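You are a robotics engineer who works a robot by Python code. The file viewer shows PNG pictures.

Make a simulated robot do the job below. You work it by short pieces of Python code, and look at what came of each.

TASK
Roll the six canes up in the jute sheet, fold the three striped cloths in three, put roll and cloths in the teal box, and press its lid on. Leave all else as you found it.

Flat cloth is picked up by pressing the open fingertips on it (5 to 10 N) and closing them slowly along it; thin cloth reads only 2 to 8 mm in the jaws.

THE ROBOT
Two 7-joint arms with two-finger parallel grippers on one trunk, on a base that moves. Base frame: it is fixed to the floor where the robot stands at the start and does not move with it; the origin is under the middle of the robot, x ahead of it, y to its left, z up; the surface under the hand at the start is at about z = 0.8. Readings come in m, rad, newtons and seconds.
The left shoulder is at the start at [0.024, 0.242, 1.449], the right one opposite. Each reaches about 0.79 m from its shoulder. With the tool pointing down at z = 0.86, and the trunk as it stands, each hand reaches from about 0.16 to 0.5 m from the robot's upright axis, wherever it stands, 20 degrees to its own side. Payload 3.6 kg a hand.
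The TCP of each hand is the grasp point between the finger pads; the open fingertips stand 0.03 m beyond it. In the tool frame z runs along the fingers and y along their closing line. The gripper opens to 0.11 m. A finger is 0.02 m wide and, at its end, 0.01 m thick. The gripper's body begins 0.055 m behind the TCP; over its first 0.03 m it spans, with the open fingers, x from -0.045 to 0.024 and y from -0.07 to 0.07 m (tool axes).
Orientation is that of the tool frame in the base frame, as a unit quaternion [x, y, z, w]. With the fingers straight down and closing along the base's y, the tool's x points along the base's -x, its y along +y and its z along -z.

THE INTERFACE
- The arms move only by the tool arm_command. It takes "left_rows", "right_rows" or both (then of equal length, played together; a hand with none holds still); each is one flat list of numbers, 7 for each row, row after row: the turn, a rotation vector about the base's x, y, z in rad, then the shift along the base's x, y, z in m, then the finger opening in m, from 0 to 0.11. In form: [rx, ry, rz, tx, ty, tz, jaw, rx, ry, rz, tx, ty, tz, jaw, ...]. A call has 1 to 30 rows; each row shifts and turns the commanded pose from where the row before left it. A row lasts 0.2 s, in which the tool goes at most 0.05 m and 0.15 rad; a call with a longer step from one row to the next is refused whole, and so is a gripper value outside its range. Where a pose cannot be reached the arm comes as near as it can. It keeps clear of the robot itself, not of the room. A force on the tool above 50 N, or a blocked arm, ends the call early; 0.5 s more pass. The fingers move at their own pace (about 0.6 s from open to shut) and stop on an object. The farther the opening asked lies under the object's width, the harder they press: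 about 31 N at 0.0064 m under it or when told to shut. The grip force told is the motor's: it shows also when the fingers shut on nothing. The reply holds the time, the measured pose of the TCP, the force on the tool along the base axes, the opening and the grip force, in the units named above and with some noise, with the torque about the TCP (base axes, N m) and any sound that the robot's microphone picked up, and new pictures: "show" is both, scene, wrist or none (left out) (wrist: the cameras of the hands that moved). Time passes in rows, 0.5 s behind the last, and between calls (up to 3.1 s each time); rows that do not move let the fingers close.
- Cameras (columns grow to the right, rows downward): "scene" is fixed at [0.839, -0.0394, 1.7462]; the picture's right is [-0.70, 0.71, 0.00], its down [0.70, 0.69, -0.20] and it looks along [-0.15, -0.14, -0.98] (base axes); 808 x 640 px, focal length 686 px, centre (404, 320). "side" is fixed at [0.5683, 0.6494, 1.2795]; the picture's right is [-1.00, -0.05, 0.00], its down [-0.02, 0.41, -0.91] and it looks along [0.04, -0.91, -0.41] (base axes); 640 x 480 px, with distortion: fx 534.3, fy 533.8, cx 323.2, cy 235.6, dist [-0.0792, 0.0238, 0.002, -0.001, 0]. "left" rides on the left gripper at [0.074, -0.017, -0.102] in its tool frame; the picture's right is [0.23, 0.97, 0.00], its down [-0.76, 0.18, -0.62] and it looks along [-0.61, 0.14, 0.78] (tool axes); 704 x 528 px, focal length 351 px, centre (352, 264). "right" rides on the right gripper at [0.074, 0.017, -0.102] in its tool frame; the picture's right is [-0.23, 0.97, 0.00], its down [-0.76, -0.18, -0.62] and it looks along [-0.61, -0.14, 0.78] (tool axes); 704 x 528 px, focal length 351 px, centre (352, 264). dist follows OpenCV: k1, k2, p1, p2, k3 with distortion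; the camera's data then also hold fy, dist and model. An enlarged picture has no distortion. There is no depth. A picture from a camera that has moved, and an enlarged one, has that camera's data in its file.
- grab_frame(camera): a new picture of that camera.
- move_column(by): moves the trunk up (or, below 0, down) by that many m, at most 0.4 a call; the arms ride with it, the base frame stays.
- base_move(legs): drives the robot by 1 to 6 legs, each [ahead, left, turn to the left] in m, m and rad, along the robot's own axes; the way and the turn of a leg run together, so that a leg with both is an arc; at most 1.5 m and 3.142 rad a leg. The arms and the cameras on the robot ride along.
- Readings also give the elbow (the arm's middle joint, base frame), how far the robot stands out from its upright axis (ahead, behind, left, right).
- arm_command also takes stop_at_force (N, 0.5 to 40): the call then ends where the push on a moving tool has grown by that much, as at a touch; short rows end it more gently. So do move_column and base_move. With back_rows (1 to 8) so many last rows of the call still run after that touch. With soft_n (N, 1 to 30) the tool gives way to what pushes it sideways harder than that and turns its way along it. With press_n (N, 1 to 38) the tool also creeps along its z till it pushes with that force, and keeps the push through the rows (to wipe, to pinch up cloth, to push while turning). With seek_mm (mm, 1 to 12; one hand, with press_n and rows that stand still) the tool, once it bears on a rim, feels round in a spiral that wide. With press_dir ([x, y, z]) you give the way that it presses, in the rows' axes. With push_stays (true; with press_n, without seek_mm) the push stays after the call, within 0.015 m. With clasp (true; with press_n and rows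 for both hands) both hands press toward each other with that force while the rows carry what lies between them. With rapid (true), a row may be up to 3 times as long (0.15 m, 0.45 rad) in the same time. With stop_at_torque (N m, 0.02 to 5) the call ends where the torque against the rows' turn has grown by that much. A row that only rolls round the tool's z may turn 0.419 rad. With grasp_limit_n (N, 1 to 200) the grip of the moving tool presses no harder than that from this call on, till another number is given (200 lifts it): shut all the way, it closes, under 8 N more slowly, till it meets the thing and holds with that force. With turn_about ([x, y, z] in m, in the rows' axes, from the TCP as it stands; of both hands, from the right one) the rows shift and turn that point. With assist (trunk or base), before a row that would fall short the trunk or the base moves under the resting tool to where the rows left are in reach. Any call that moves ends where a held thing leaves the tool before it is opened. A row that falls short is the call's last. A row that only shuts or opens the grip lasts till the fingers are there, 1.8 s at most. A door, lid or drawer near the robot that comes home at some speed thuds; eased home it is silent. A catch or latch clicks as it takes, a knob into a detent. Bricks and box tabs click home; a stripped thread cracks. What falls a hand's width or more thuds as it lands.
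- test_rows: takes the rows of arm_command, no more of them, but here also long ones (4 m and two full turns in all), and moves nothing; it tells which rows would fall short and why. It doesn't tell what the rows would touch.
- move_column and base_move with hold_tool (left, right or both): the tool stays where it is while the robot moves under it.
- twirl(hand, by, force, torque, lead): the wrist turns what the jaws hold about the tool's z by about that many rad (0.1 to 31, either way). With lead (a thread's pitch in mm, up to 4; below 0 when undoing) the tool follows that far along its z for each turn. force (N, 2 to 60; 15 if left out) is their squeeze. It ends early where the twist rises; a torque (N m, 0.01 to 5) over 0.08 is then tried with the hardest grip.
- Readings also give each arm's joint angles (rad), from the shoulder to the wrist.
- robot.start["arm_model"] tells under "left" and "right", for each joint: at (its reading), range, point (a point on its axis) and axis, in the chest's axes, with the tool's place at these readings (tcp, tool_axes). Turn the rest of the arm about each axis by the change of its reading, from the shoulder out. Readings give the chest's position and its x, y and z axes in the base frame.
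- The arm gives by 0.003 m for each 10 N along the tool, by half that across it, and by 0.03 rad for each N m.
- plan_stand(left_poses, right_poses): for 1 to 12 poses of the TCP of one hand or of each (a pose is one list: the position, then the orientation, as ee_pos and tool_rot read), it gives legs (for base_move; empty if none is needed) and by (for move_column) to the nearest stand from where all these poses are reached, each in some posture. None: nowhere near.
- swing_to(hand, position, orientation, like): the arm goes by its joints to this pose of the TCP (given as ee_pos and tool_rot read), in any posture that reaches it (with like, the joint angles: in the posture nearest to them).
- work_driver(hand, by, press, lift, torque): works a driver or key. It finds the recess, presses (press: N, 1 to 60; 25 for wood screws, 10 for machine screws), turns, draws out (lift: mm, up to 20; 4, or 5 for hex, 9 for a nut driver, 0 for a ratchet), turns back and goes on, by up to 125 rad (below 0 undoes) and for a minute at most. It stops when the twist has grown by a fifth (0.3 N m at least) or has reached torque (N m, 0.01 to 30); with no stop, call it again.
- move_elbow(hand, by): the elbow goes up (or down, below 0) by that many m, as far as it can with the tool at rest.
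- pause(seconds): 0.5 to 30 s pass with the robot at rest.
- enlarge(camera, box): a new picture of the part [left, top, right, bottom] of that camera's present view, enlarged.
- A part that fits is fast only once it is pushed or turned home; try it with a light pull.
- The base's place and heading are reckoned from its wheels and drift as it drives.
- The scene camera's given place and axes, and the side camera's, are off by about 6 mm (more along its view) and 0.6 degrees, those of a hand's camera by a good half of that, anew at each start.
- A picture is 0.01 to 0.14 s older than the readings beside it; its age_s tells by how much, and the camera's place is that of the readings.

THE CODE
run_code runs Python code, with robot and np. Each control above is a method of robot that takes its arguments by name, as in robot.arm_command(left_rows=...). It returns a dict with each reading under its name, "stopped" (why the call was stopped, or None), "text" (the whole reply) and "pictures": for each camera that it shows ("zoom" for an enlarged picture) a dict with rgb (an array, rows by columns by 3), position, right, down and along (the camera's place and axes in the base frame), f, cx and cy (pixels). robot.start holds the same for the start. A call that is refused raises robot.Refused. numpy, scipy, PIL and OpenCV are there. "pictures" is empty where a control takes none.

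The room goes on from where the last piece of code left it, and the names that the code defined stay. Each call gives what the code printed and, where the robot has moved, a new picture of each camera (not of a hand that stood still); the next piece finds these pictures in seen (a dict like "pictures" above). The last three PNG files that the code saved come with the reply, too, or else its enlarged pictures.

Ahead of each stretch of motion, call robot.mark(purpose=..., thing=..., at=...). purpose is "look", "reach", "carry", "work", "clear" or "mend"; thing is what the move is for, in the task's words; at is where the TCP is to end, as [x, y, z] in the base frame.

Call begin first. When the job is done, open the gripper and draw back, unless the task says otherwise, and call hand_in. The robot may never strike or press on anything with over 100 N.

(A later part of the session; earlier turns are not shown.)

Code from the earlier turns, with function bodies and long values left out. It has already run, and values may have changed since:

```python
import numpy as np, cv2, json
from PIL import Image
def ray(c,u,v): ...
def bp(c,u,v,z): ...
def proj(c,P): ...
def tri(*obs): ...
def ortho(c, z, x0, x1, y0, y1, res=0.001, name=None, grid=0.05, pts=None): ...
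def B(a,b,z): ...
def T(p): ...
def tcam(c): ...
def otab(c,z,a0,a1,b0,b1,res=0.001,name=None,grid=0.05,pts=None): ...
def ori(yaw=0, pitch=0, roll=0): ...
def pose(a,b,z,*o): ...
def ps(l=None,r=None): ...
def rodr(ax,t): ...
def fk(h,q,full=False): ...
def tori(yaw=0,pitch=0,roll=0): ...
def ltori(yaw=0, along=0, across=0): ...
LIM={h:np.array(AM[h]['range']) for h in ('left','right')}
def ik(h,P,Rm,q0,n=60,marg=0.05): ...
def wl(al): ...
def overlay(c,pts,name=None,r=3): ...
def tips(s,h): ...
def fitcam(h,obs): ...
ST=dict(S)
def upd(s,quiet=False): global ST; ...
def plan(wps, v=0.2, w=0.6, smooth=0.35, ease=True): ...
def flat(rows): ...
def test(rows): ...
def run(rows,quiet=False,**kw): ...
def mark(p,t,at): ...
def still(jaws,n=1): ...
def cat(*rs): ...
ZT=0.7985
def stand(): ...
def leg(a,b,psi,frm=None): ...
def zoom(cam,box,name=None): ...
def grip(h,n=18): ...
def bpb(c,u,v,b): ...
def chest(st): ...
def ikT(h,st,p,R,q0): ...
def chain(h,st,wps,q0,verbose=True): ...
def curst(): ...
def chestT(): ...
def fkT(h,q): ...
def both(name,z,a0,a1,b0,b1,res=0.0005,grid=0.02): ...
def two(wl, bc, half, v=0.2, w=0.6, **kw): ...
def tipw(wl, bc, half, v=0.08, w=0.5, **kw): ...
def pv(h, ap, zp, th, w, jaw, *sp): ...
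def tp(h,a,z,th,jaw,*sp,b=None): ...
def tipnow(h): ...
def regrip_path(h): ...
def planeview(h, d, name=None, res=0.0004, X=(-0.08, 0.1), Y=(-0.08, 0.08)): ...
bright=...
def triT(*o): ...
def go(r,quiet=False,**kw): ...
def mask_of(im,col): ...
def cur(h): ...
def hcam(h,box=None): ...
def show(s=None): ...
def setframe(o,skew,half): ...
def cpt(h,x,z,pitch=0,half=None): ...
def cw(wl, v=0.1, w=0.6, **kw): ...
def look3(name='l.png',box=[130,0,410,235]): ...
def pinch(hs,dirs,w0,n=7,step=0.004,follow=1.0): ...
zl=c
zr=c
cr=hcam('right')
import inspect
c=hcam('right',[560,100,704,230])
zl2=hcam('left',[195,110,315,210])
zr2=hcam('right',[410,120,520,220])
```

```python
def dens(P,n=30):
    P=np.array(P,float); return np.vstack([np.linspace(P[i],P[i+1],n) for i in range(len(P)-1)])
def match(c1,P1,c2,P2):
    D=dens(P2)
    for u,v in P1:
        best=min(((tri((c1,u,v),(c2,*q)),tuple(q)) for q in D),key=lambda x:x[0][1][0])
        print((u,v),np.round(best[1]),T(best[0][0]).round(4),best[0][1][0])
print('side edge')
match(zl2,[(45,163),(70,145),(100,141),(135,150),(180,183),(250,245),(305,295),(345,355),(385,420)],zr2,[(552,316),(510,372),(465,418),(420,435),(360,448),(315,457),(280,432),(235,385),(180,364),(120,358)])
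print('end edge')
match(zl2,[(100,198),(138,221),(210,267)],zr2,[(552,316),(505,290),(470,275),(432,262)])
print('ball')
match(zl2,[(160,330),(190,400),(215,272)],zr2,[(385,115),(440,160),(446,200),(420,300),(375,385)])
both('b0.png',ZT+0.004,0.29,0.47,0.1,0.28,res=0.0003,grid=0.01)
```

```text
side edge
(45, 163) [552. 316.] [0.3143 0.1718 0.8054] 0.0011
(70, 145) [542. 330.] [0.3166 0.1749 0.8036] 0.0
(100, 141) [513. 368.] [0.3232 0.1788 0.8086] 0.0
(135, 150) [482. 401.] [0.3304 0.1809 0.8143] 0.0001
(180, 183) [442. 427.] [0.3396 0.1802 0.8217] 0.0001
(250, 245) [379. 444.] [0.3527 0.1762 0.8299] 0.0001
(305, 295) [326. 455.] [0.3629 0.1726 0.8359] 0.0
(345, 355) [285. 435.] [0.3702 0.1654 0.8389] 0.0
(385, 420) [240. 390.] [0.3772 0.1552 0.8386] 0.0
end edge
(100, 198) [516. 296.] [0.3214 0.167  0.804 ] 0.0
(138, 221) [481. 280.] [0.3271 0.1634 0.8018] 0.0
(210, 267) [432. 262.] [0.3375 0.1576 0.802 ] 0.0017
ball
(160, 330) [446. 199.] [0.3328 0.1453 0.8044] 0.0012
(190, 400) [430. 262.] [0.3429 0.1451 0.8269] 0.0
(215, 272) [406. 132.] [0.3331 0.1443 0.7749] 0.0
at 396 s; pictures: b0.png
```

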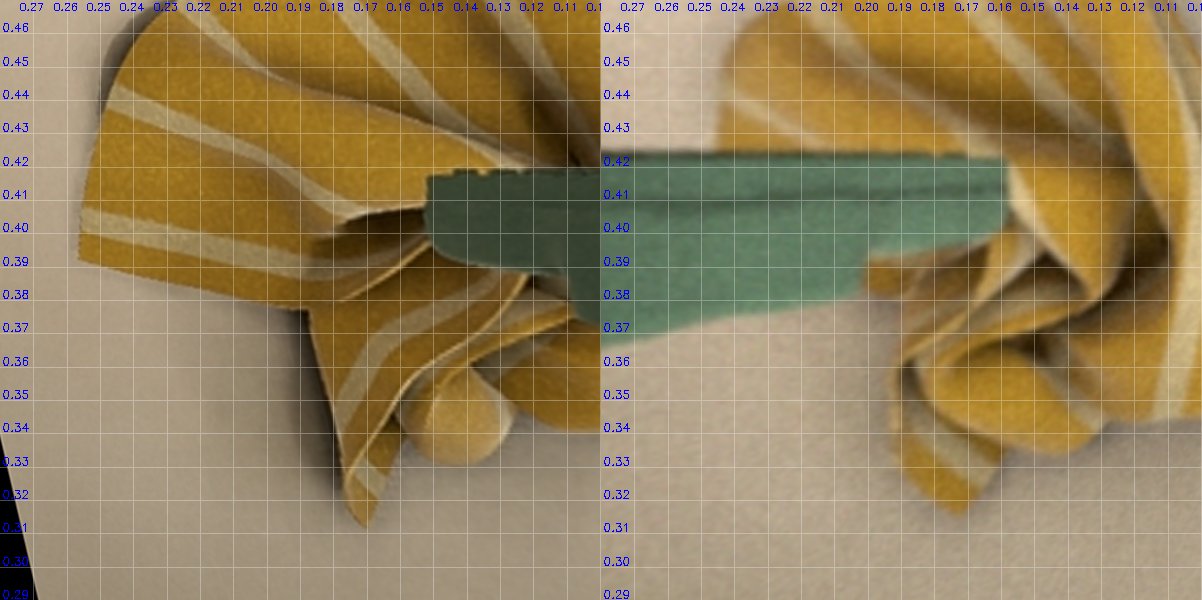

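```python
def tipP(p,R): return (np.array([p[0],p[1],ZT+p[2]])-R.apply([0,0,0.03]),R)
for st in [(-0.015,0.04,0,1.24),(-0.015,0.04,0,1.30)]:
    print(st)
    chain('right',st,[('above',)+tipP((0.324,0.172,0.06),tori(0)),('c3',)+tipP((0.324,0.172,0.0),tori(0)),('aside',)+tipP((0.31,0.09,0.05),tori(70)),('up',)+tipP((0.42,0.0,0.28),tori(90)),('far',)+tipP((0.49,-0.07,0.26),tori(90)),('down',)+tipP((0.27,-0.07,0.01),tori(90)),('third',)+tipP((0.335,-0.04,0.0),tori(90))],ST['right_joint angles'])
    chain('left',st,[('wait',)+tipP((0.46,0.27,0.1),tori(-100)),('c4',)+tipP((0.4156,0.2366,0.0),tori(-100)),('up',)+tipP((0.42,0.21,0.26),tori(-90)),('far',)+tipP((0.49,0.155,0.24),tori(-90)),('down',)+tipP((0.295,0.155,0.01),tori(-90)),('third',)+tipP((0.335,0.12,0.0),tori(-90))],ST['left_joint angles'])
print(LIM)
```

```text
(-0.015, 0.04, 0, 1.24)
above 0.0001 [ 1.61 -0.29 -2.04  1.42  1.94 -1.32  2.1 ] [ 0.34 -0.09  1.2 ]
c3 0.0002 [ 1.46 -0.32 -2.11  1.29  1.83 -1.25  2.03] [ 0.32 -0.08  1.16]
aside 0.0 [ 1.58 -0.03 -2.04  1.75  1.75 -1.35  1.01] [ 0.35 -0.17  1.19]
up 0.0 [ 2.    0.33 -1.76  1.75  2.39 -1.73  0.33] [ 0.34 -0.28  1.33]
far 0.0 [ 1.91  0.45 -1.76  1.57  2.33 -1.78  0.08] [ 0.33 -0.31  1.3 ]
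down 0.0 [ 1.4   0.51 -2.08  2.16  1.38 -1.44  0.67] [ 0.31 -0.33  1.14]
third 0.0 [ 1.4   0.41 -2.01  1.9   1.51 -1.37  0.46] [ 0.33 -0.3   1.14]
wait 0.0 [ 1.48  0.8  -1.68  1.74  1.87 -1.61 -0.29] [0.28 0.48 1.19]
c4 0.0 [ 1.27  0.71 -1.74  1.74  1.58 -1.43 -0.21] [0.28 0.46 1.13]
up 0.0 [ 1.87  0.74 -1.68  1.96  2.31 -1.87  0.24] [0.29 0.47 1.28]
far 0.0 [ 1.79  0.48 -1.66  1.59  2.26 -1.86  0.12] [0.33 0.4  1.27]
down 0.0 [ 1.29  0.57 -1.92  2.1   1.43 -1.53  0.55] [0.3  0.43 1.12]
third 0.0002 [ 1.29  0.45 -1.87  1.9   1.5  -1.51  0.45] [0.31 0.39 1.12]
(-0.015, 0.04, 0, 1.3)
above 0.0001 [ 1.38 -0.3  -2.07  1.23  1.83 -1.29  1.98] [ 0.31 -0.08  1.21]
c3 0.0 [ 1.22 -0.35 -2.13  1.02  1.75 -1.22  1.86] [ 0.28 -0.07  1.17]
aside 0.0 [ 1.41 -0.05 -2.1   1.57  1.65 -1.26  0.88] [ 0.33 -0.16  1.21]
up 0.0 [ 1.86  0.3  -1.85  1.7   2.23 -1.6   0.25] [ 0.33 -0.27  1.36]
far 0.0 [ 1.77  0.42 -1.84  1.5   2.2  -1.64 -0.02] [ 0.32 -0.3   1.33]
down 0.0 [ 1.27  0.45 -2.14  1.95  1.27 -1.28  0.55] [ 0.3  -0.32  1.18]
third 0.0 [ 1.27  0.34 -2.07  1.68  1.43 -1.21  0.33] [ 0.31 -0.28  1.18]
wait 0.0 [ 1.33  0.72 -1.7   1.57  1.75 -1.48 -0.41] [0.27 0.47 1.22]
c4 0.0 [ 1.13  0.61 -1.75  1.5   1.5  -1.29 -0.36] [0.26 0.44 1.16]
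up 0.0 [ 1.68  0.71 -1.69  1.9   2.12 -1.78  0.16] [0.28 0.46 1.31]
far 0.0 [ 1.61  0.45 -1.67  1.5   2.1  -1.77  0.03] [0.32 0.39 1.29]
down 0.0 [ 1.12  0.53 -1.91  1.89  1.32 -1.42  0.4 ] [0.27 0.42 1.15]
third 0.0002 [ 1.12  0.4  -1.87  1.68  1.39 -1.39  0.3 ] [0.29 0.38 1.14]
{'left': array([[-1.15192,  2.96706],
       [-0.40143,  2.56563],
       [-2.56563,  2.56563],
       [ 0.03491,  2.51327],
       [-2.86234,  2.86234],
       [-2.86234,  2.86234],
       [-3.00197,  3.00197]]), 'right': array([[-1.15192,  2.96706],
       [-0.40143,  2.56563],
       [-2.56563,  2.56563],
       [ 0.03491,  2.51327],
       [-2.86234,  2.86234],
       [-2.86234,  2.86234],
       [-3.00197,  3.00197]])}
at 396 s; pictures: none, as the robot has not moved
```

```python
mark('reach','yellow striped cloth',[0.324,0.172,ZT+0.08])
s=upd(robot.base_move(legs=[leg(-0.015,0.05,0)]))
print(stand())
r=plan({'left':[tipP((0.47,0.2,0.15),tori(-95))+(0.036,),tipP((0.49,0.245,0.11),tori(-100))+(0.036,)],
        'right':[tipP((0.35,0.07,0.13),tori(45))+(0.03,),tipP((0.324,0.172,0.06),tori(0))+(0.03,)]},0.15,0.6)
print(len(r['left']),test(r))
```

```text
t 397.5 stopped: None
  left tip [0.4203 0.1286 0.9893] z [ 0.    0.01 -1.  ] yaw -89.8 w 0.0332 g 0.0 F [-0.1 -0.8  0.8] q [ 1.74  0.47 -1.73  1.84  2.11 -1.72  0.32] el [0.32 0.4  1.25]
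  right tip [ 0.421  -0.0316  0.989 ] z [ 0.01  0.   -1.  ] yaw 90.3 w 0.033 g 0.2 F [-0.2 -0.   0.6] q [ 1.75  0.45 -1.73  1.83  2.12 -1.72  0.32] el [ 0.33 -0.31  1.25]
   stops so far: 1
[-0.01540209  0.04444453  0.32862154]
15 every row is in reach
at 398 s; pictures: scene, right, left, side
```

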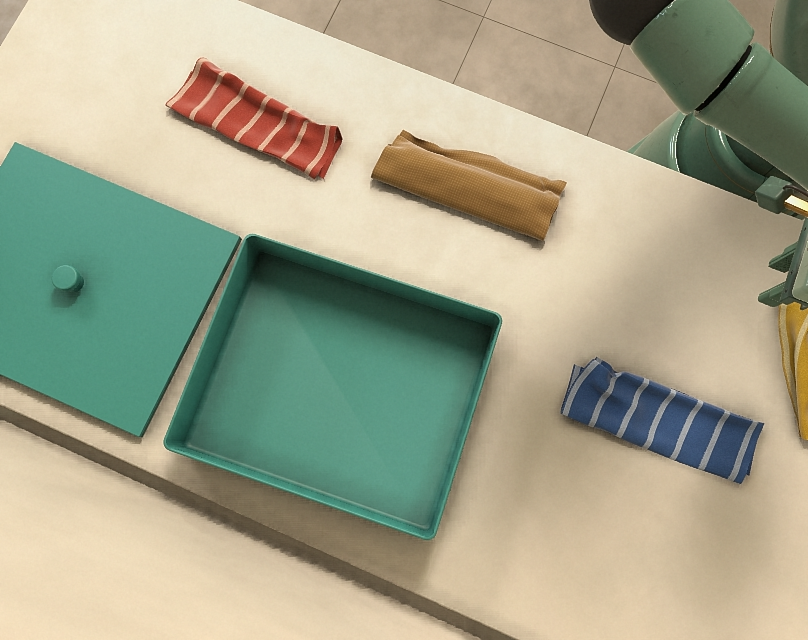

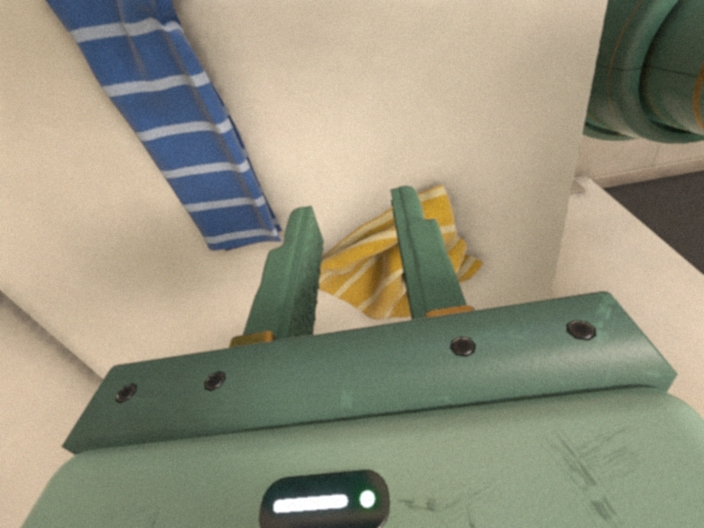

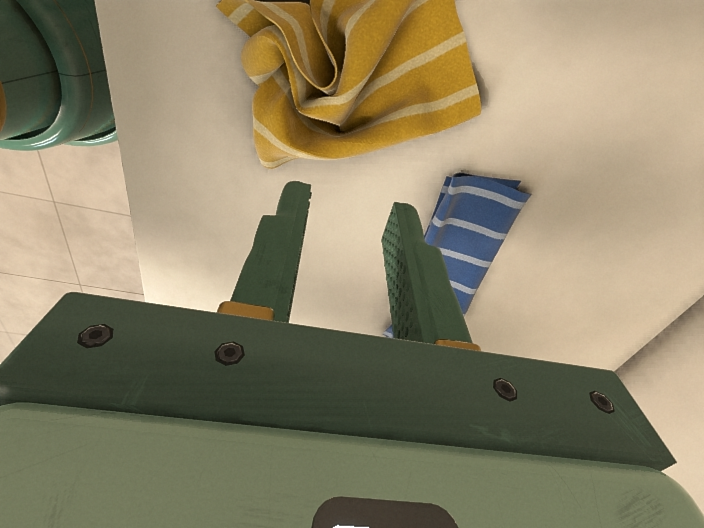

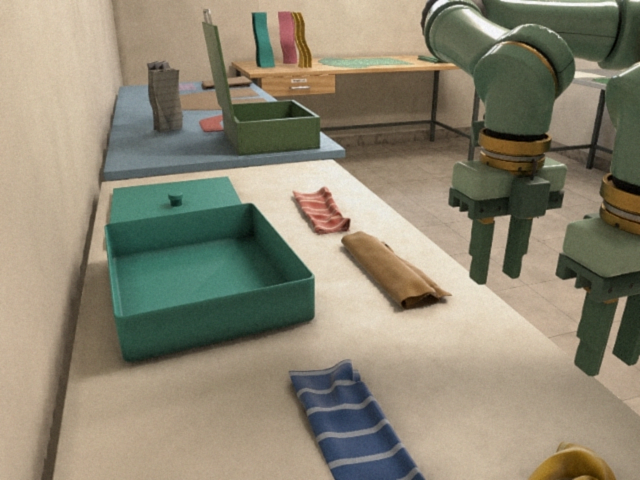

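```python
r=plan({'left':[tipP((0.47,0.2,0.15),tori(-95))+(0.036,),tipP((0.49,0.245,0.11),tori(-100))+(0.036,)],
        'right':[tipP((0.35,0.07,0.13),tori(45))+(0.03,),tipP((0.320,0.172,0.05),tori(0))+(0.03,)]},0.15,0.6)
s=go(r)
zl2=hcam('left'); zr2=hcam('right')
both('b0.png',ZT+0.004,0.27,0.45,0.1,0.28,res=0.0003,grid=0.01)
```

```text
t 401.6 stopped: None
  left tip [0.4902 0.2469 0.9086] z [-0.01 -0.   -1.  ] yaw -100.0 w 0.0362 g 0.0 F [-0.3 -0.3  1. ] q [ 1.5   0.66 -1.66  1.58  1.93 -1.65 -0.32] el [0.29 0.46 1.19]
  right tip [0.3204 0.174  0.8485] z [ 0.  0. -1.] yaw -0.0 w 0.03 g 0.0 F [-0.5  0.4  0.1] q [ 1.61 -0.27 -2.05  1.45  1.92 -1.3   2.11] el [ 0.33 -0.09  1.2 ]
   stops so far: 1
at 402 s; pictures: scene, right, left, side, b0.png
```

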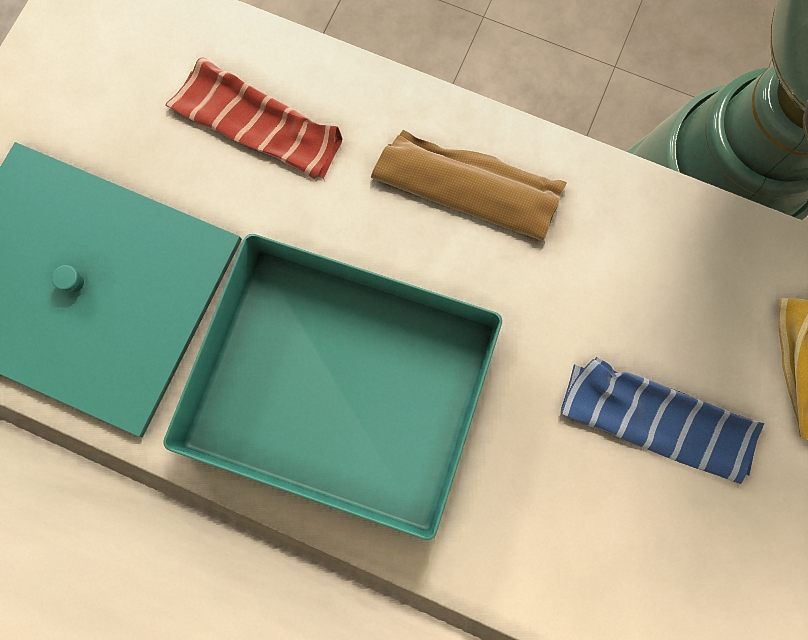

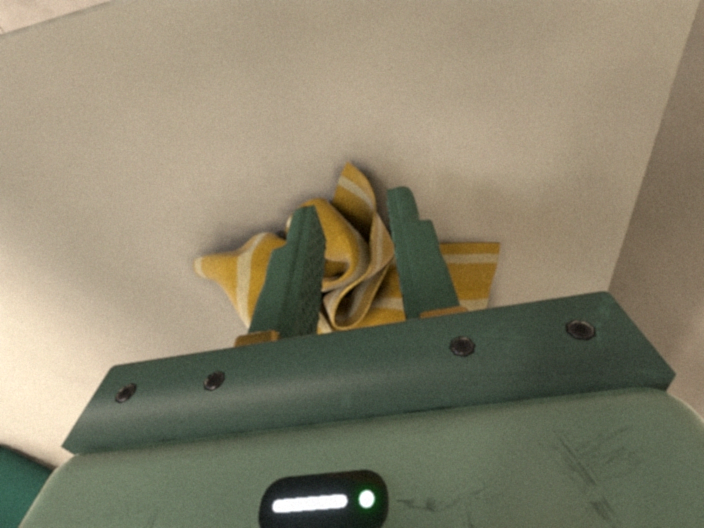

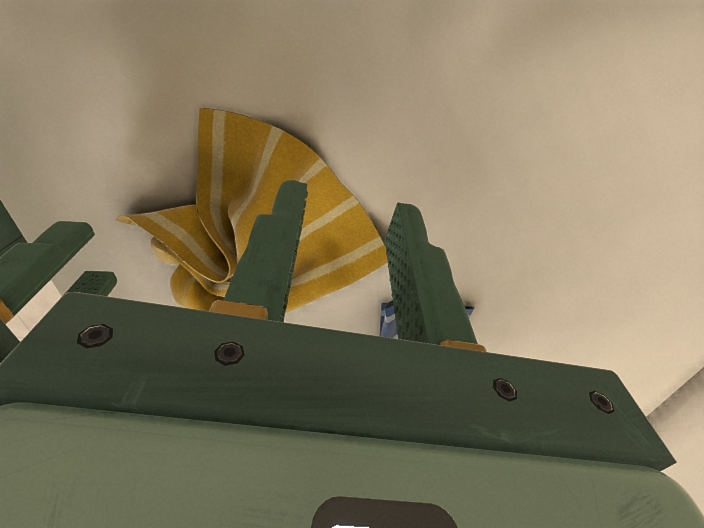

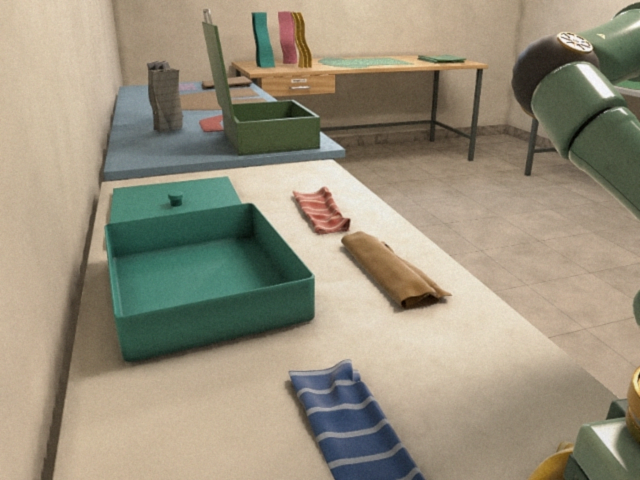

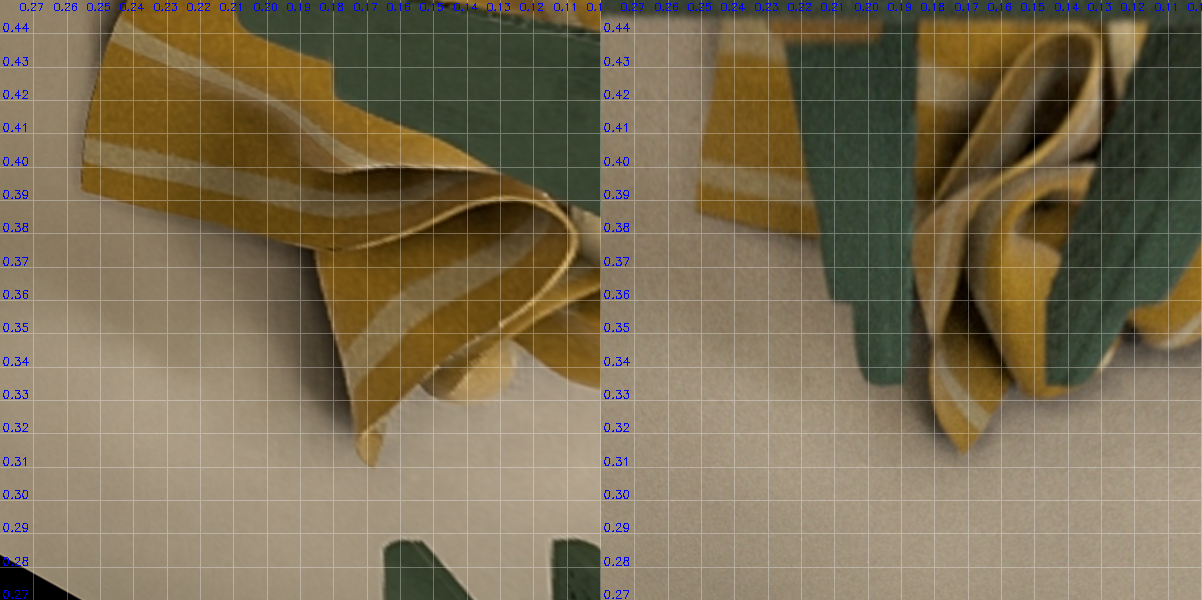

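```python
mark('reach','yellow striped cloth',[0.324,0.1735,ZT+0.03])
r=plan({'right':[tipP((0.322,0.1735,0.025),tori(0))+(0.024,0.08),tipP((0.324,0.1735,0.005),tori(0))+(0.024,0.04)]},0.08)
s=go(r,quiet=True)
s=run(still({'right':0.024},4),press_n=5)
c=hcam('right',[260,120,450,260]); Image.fromarray(c['rgb']).save('r.png')
c=hcam('left',[60,160,220,280]); Image.fromarray(c['rgb']).save('l.png')
```

```text
t 404.7 stopped: None
  left tip [0.4901 0.2469 0.9086] z [-0.01 -0.   -1.  ] yaw -100.0 w 0.0362 g 0.1 F [-0.1 -0.3  0.7] q [ 1.5   0.66 -1.66  1.58  1.93 -1.65 -0.32] el [0.29 0.46 1.19]
  right tip [0.3242 0.1736 0.7969] z [-0. -0. -1.] yaw -0.0 w 0.0244 g 0.1 F [-0.1  0.4  0.8] q [ 1.41 -0.26 -2.03  1.31  1.78 -1.35  2.06] el [ 0.32 -0.09  1.15]
   stops so far: 1
at 405 s; pictures: scene, right, side, r.png, l.png
```

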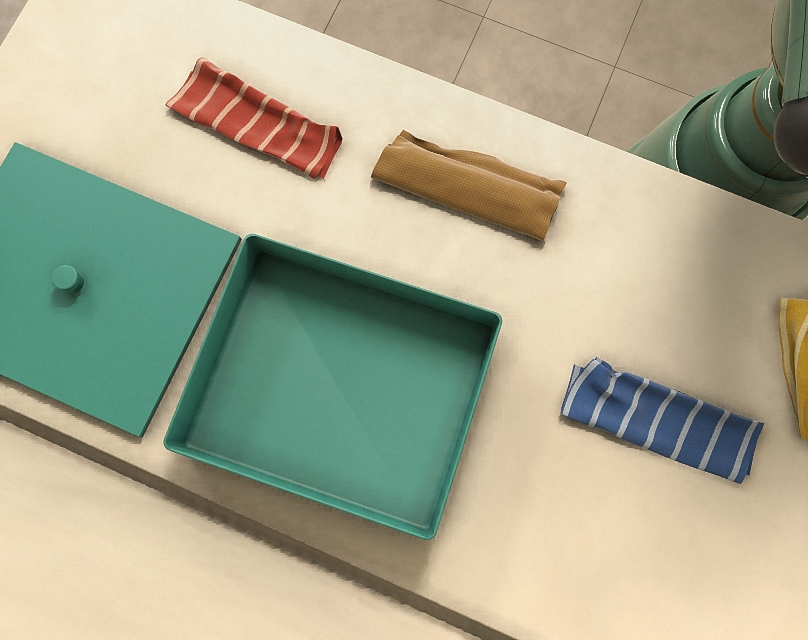

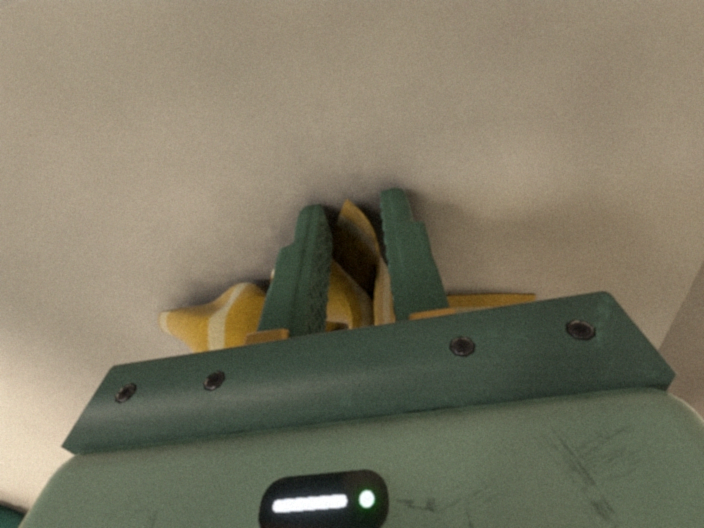

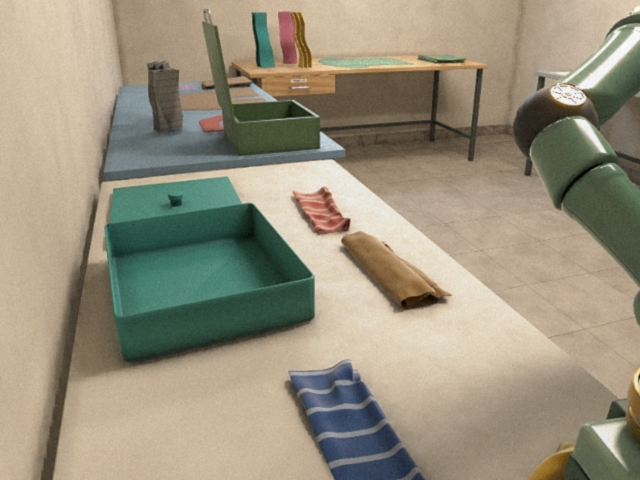

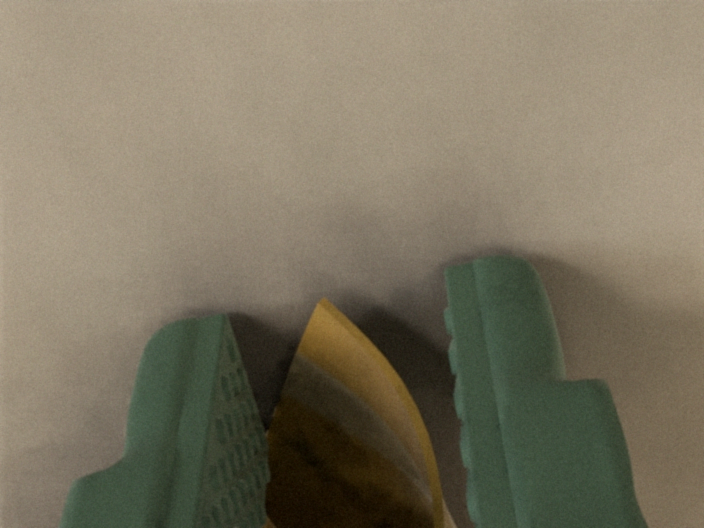

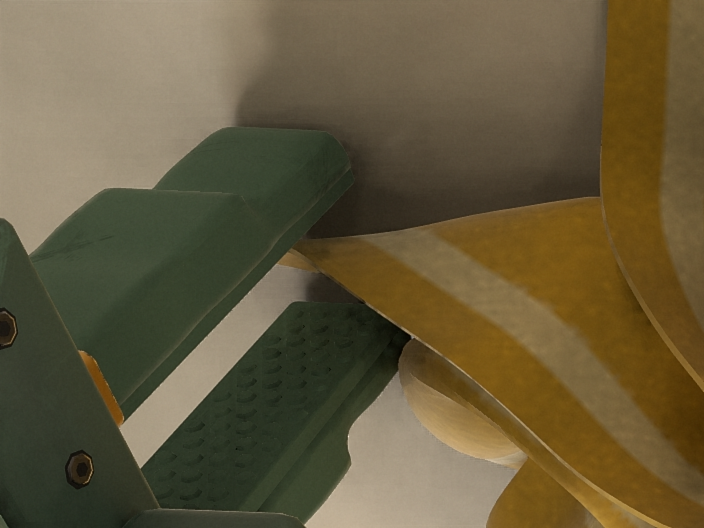

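```python
s=run({'right':np.array([[0,0,0,0,0,0,w] for w in (0.024,0.019,0.014,0.0,0.0)])},press_n=4)
c=hcam('right',[260,120,450,260]); Image.fromarray(c['rgb']).save('r.png')
c=hcam('left',[60,160,220,280]); Image.fromarray(c['rgb']).save('l.png')
```

```text
t 407.3 stopped: None
  left tip [0.49   0.2468 0.9087] z [-0.01 -0.   -1.  ] yaw -100.0 w 0.0362 g 0.0 F [-0.1 -0.3  0.7] q [ 1.5   0.66 -1.66  1.58  1.93 -1.65 -0.32] el [0.29 0.46 1.19]
  right tip [0.3243 0.1734 0.7965] z [-0. -0. -1.] yaw -0.1 w 0.0019 g 31.1 F [0.3 0.4 3.9] q [ 1.41 -0.26 -2.03  1.32  1.78 -1.35  2.06] el [ 0.32 -0.09  1.15]
   stops so far: 1
at 407 s; pictures: scene, right, side, r.png, l.png
```

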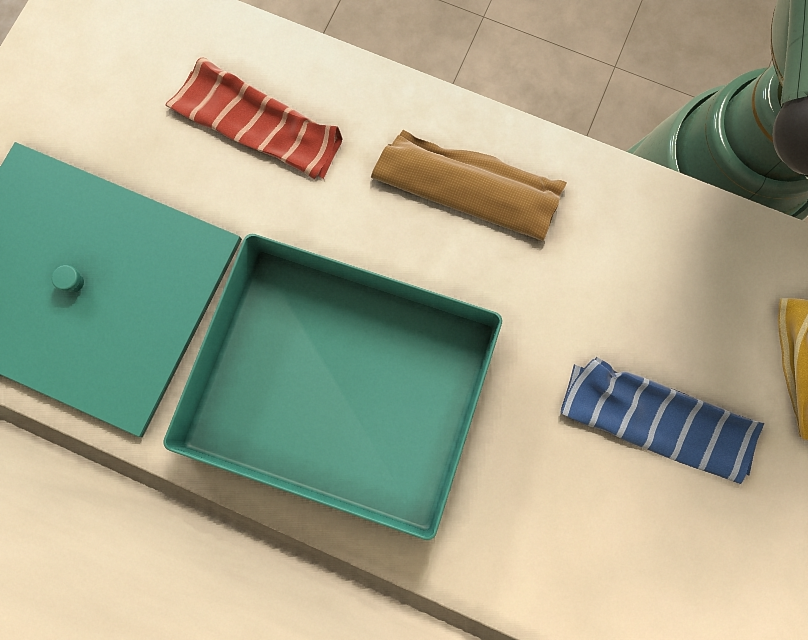

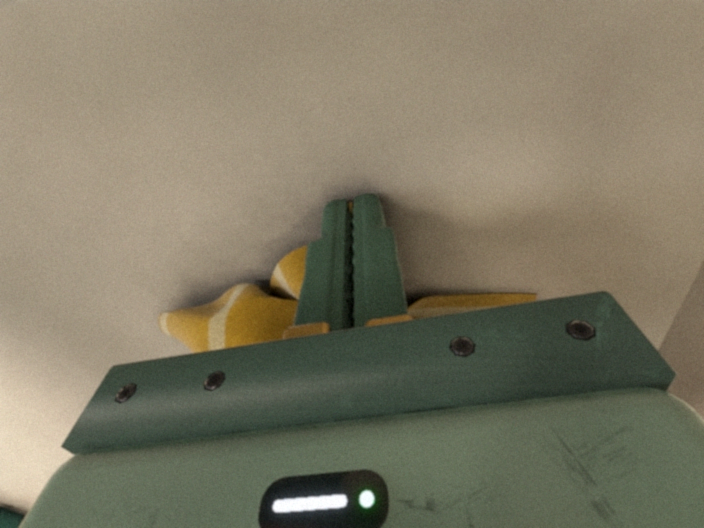

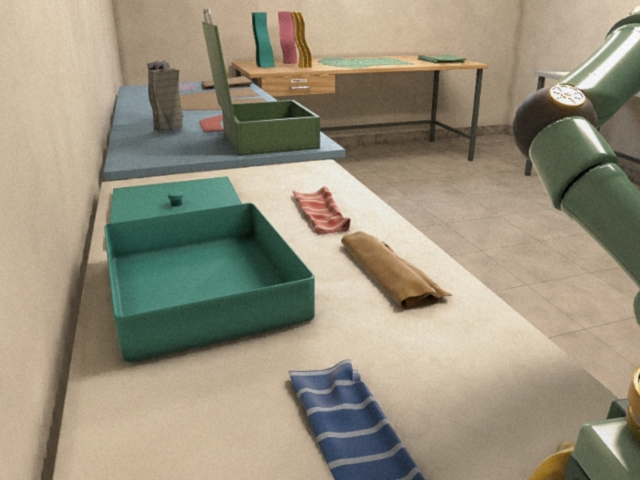

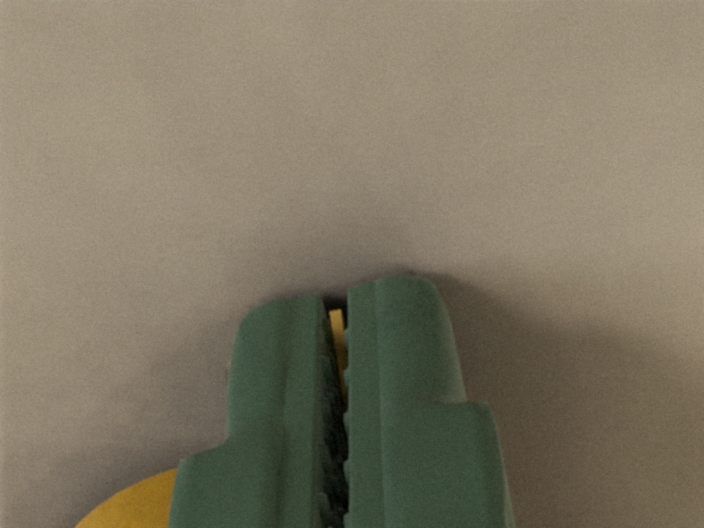

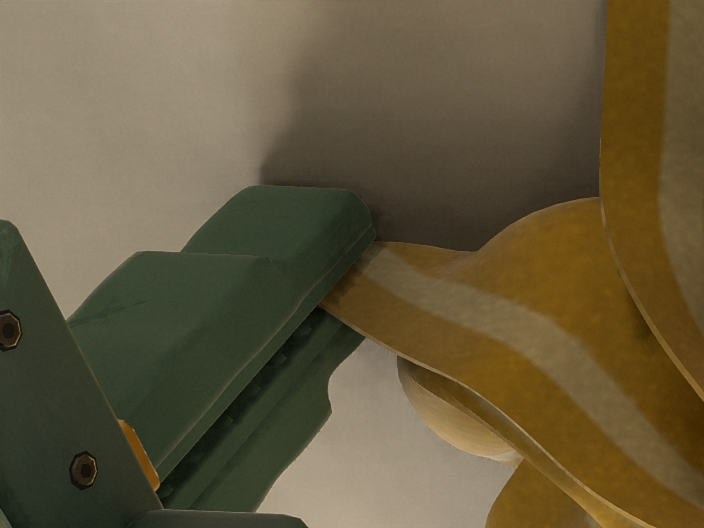

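```python
mark('work','yellow striped cloth',[0.305,0.095,ZT+0.08])
r=plan({'left':[tipP((0.485,0.245,0.10),tori(-100))+(0.036,0.08),tipP((0.425,0.238,0.04),tori(-100))+(0.036,0.12)],
        'right':[tipP((0.315,0.155,0.035),tori(15))+(0.0,0.08),tipP((0.305,0.095,0.05),tori(70))+(0.0,0.12)]},0.1,0.6)
s=go(r)
both('b0.png',ZT+0.002,0.29,0.5,0.1,0.3,res=0.0003,grid=0.01)
```

```text
t 410.4 stopped: None
  left tip [0.4245 0.2382 0.838 ] z [ 0.  0. -1.] yaw -100.1 w 0.0362 g 0.0 F [ 0.  -0.2  0.3] q [ 1.35  0.72 -1.72  1.78  1.68 -1.52 -0.19] el [0.27 0.47 1.15]
  right tip [0.3053 0.0944 0.8477] z [ 0.  0. -1.] yaw 70.1 w 0.0019 g 31.3 F [-0.2 -0.   0.1] q [ 1.51  0.02 -1.95  1.78  1.73 -1.46  1.04] el [ 0.34 -0.17  1.18]
   stops so far: 1
at 410 s; pictures: scene, right, left, side, b0.png
```

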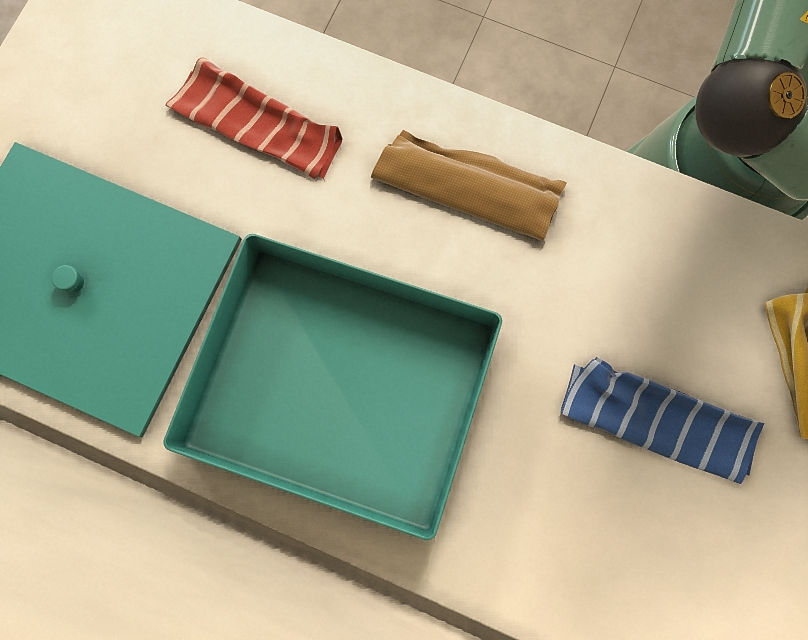

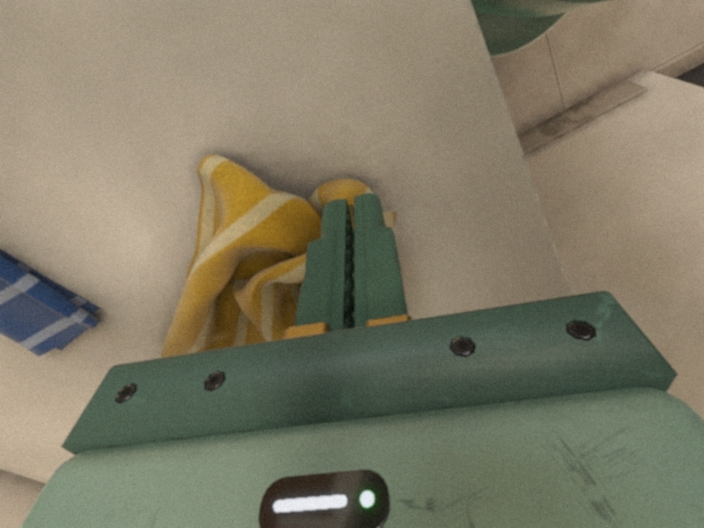

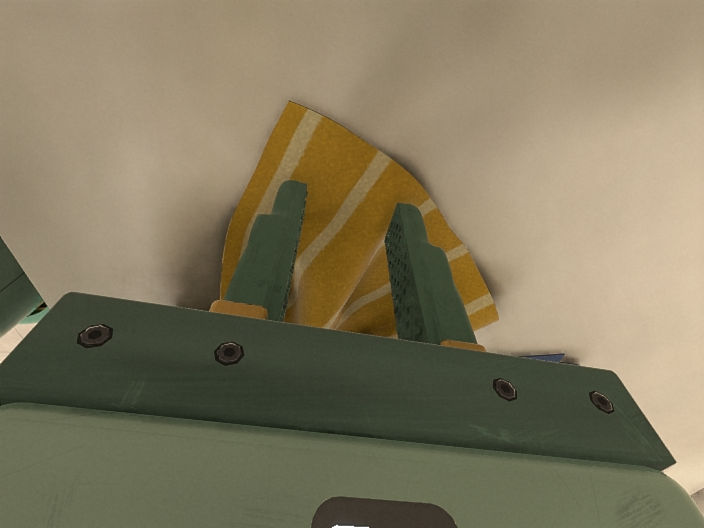

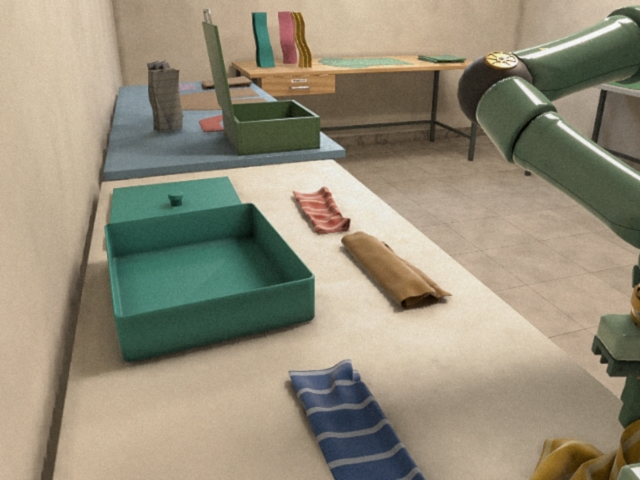

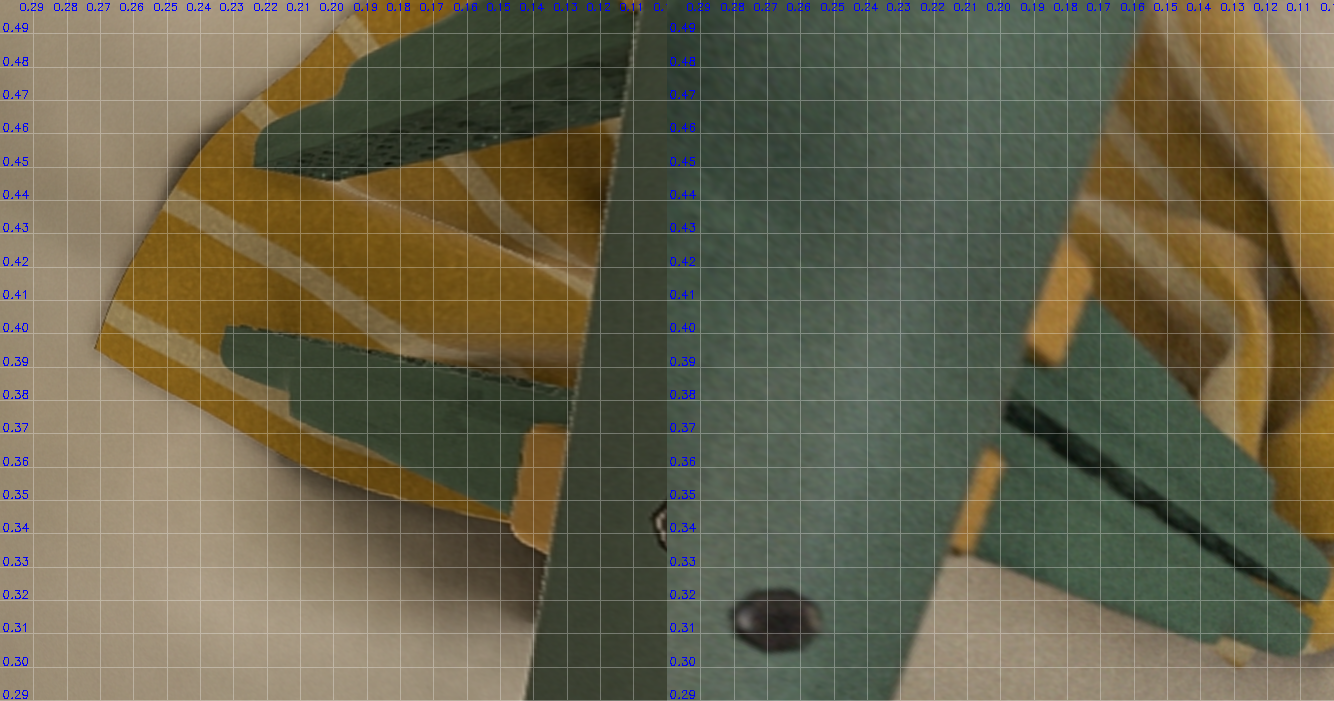

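```python
mark('reach','yellow striped cloth',[0.4102,0.2444,ZT+0.03])
r=plan({'left':[tipP((0.4102,0.2444,0.015),tori(-118))+(0.036,0.07),tipP((0.4102,0.2444,0.004),tori(-118))+(0.036,0.04)]},0.08)
s=go(r,quiet=True)
s=run(still({'left':0.036},4),press_n=7,quiet=True); print(T(s['left_wrist_force']))
s=pinch(['left'],{'left':[1,0,0]},0.036,n=7,follow=0.0)
```

```text
[-0.09329535  0.03599968  7.8       ]
t 420.6 stopped: None
  left tip [0.4108 0.2439 0.7982] z [ 0. -0. -1.] yaw -118.1 w 0.0024 g 31.2 F [-0.1  0.6  6.8] q [ 1.25  0.73 -1.72  1.75  1.57 -1.44 -0.53] el [0.26 0.47 1.13]
  right tip [0.305  0.0944 0.8477] z [ 0.  0. -1.] yaw 70.0 w 0.0019 g 31.4 F [-0.3  0.3 -0.1] q [ 1.51  0.02 -1.95  1.78  1.73 -1.46  1.04] el [ 0.34 -0.17  1.17]
   stops so far: 1
at 421 s; pictures: scene, left, side
```

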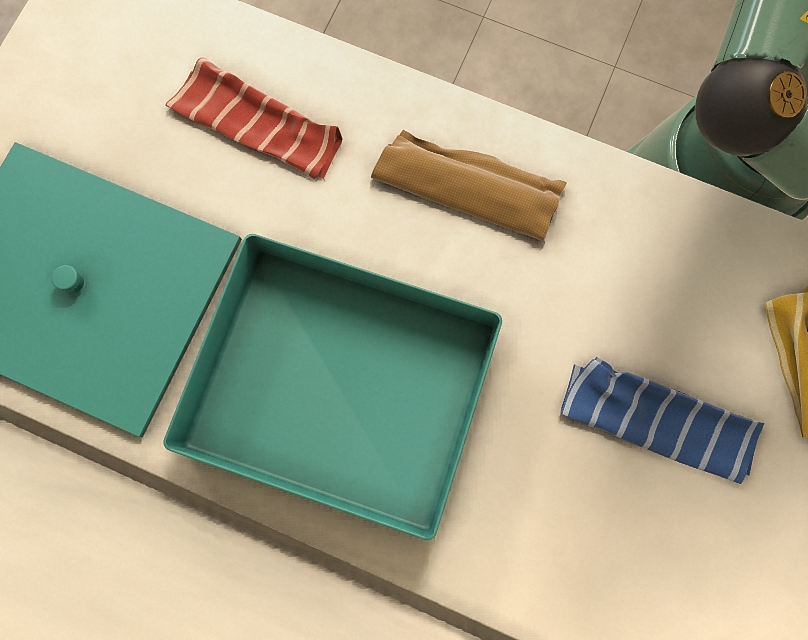

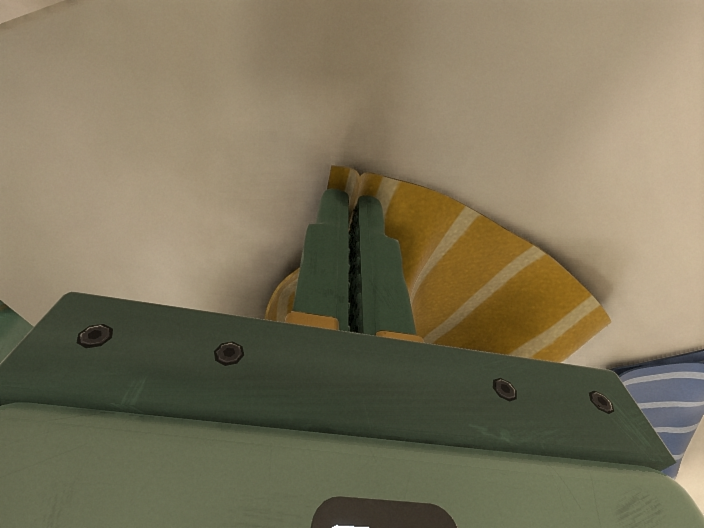

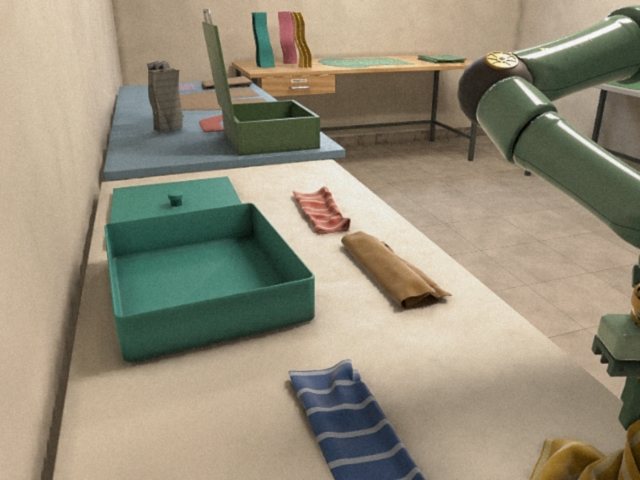

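```python
mark('work','yellow striped cloth',[0.43,0.04,ZT+0.30])
r=plan({'left':[tipP((0.408,0.242,0.04),tori(-115))+(0.0,0.08),tipP((0.40,0.21,0.18),tori(-100))+(0.0,0.14),tipP((0.44,0.155,0.262),tori(-90))+(0.0,0.12)],
        'right':[tipP((0.315,0.075,0.08),tori(72))+(0.0,0.08),tipP((0.365,0.005,0.21),tori(82))+(0.0,0.14),tipP((0.44,-0.067,0.295),tori(90))+(0.0,0.12)]},0.1,0.6)
s=go(r)
zs=zoom('side',[370,200,640,480],'zs.png')
z=zoom('scene',[600,220,808,440],'z.png')
```

```text
t 424.3 stopped: None
  left tip [0.4395 0.1546 1.0585] z [-0.   -0.01 -1.  ] yaw -89.9 w 0.0024 g 31.2 F [-0.3 -2.1  1. ] q [ 1.87  0.53 -1.68  1.8   2.31 -1.84  0.26] el [0.31 0.42 1.29]
  right tip [ 0.4402 -0.0657  1.0935] z [-0.   -0.01 -1.  ] yaw 89.8 w 0.0019 g 30.8 F [-0.3  2.6 -0.6] q [ 1.98  0.53 -1.7   1.77  2.44 -1.89  0.26] el [ 0.31 -0.33  1.32]
   stops so far: 1
at 425 s; pictures: scene, right, left, side, zs.png, z.png
```

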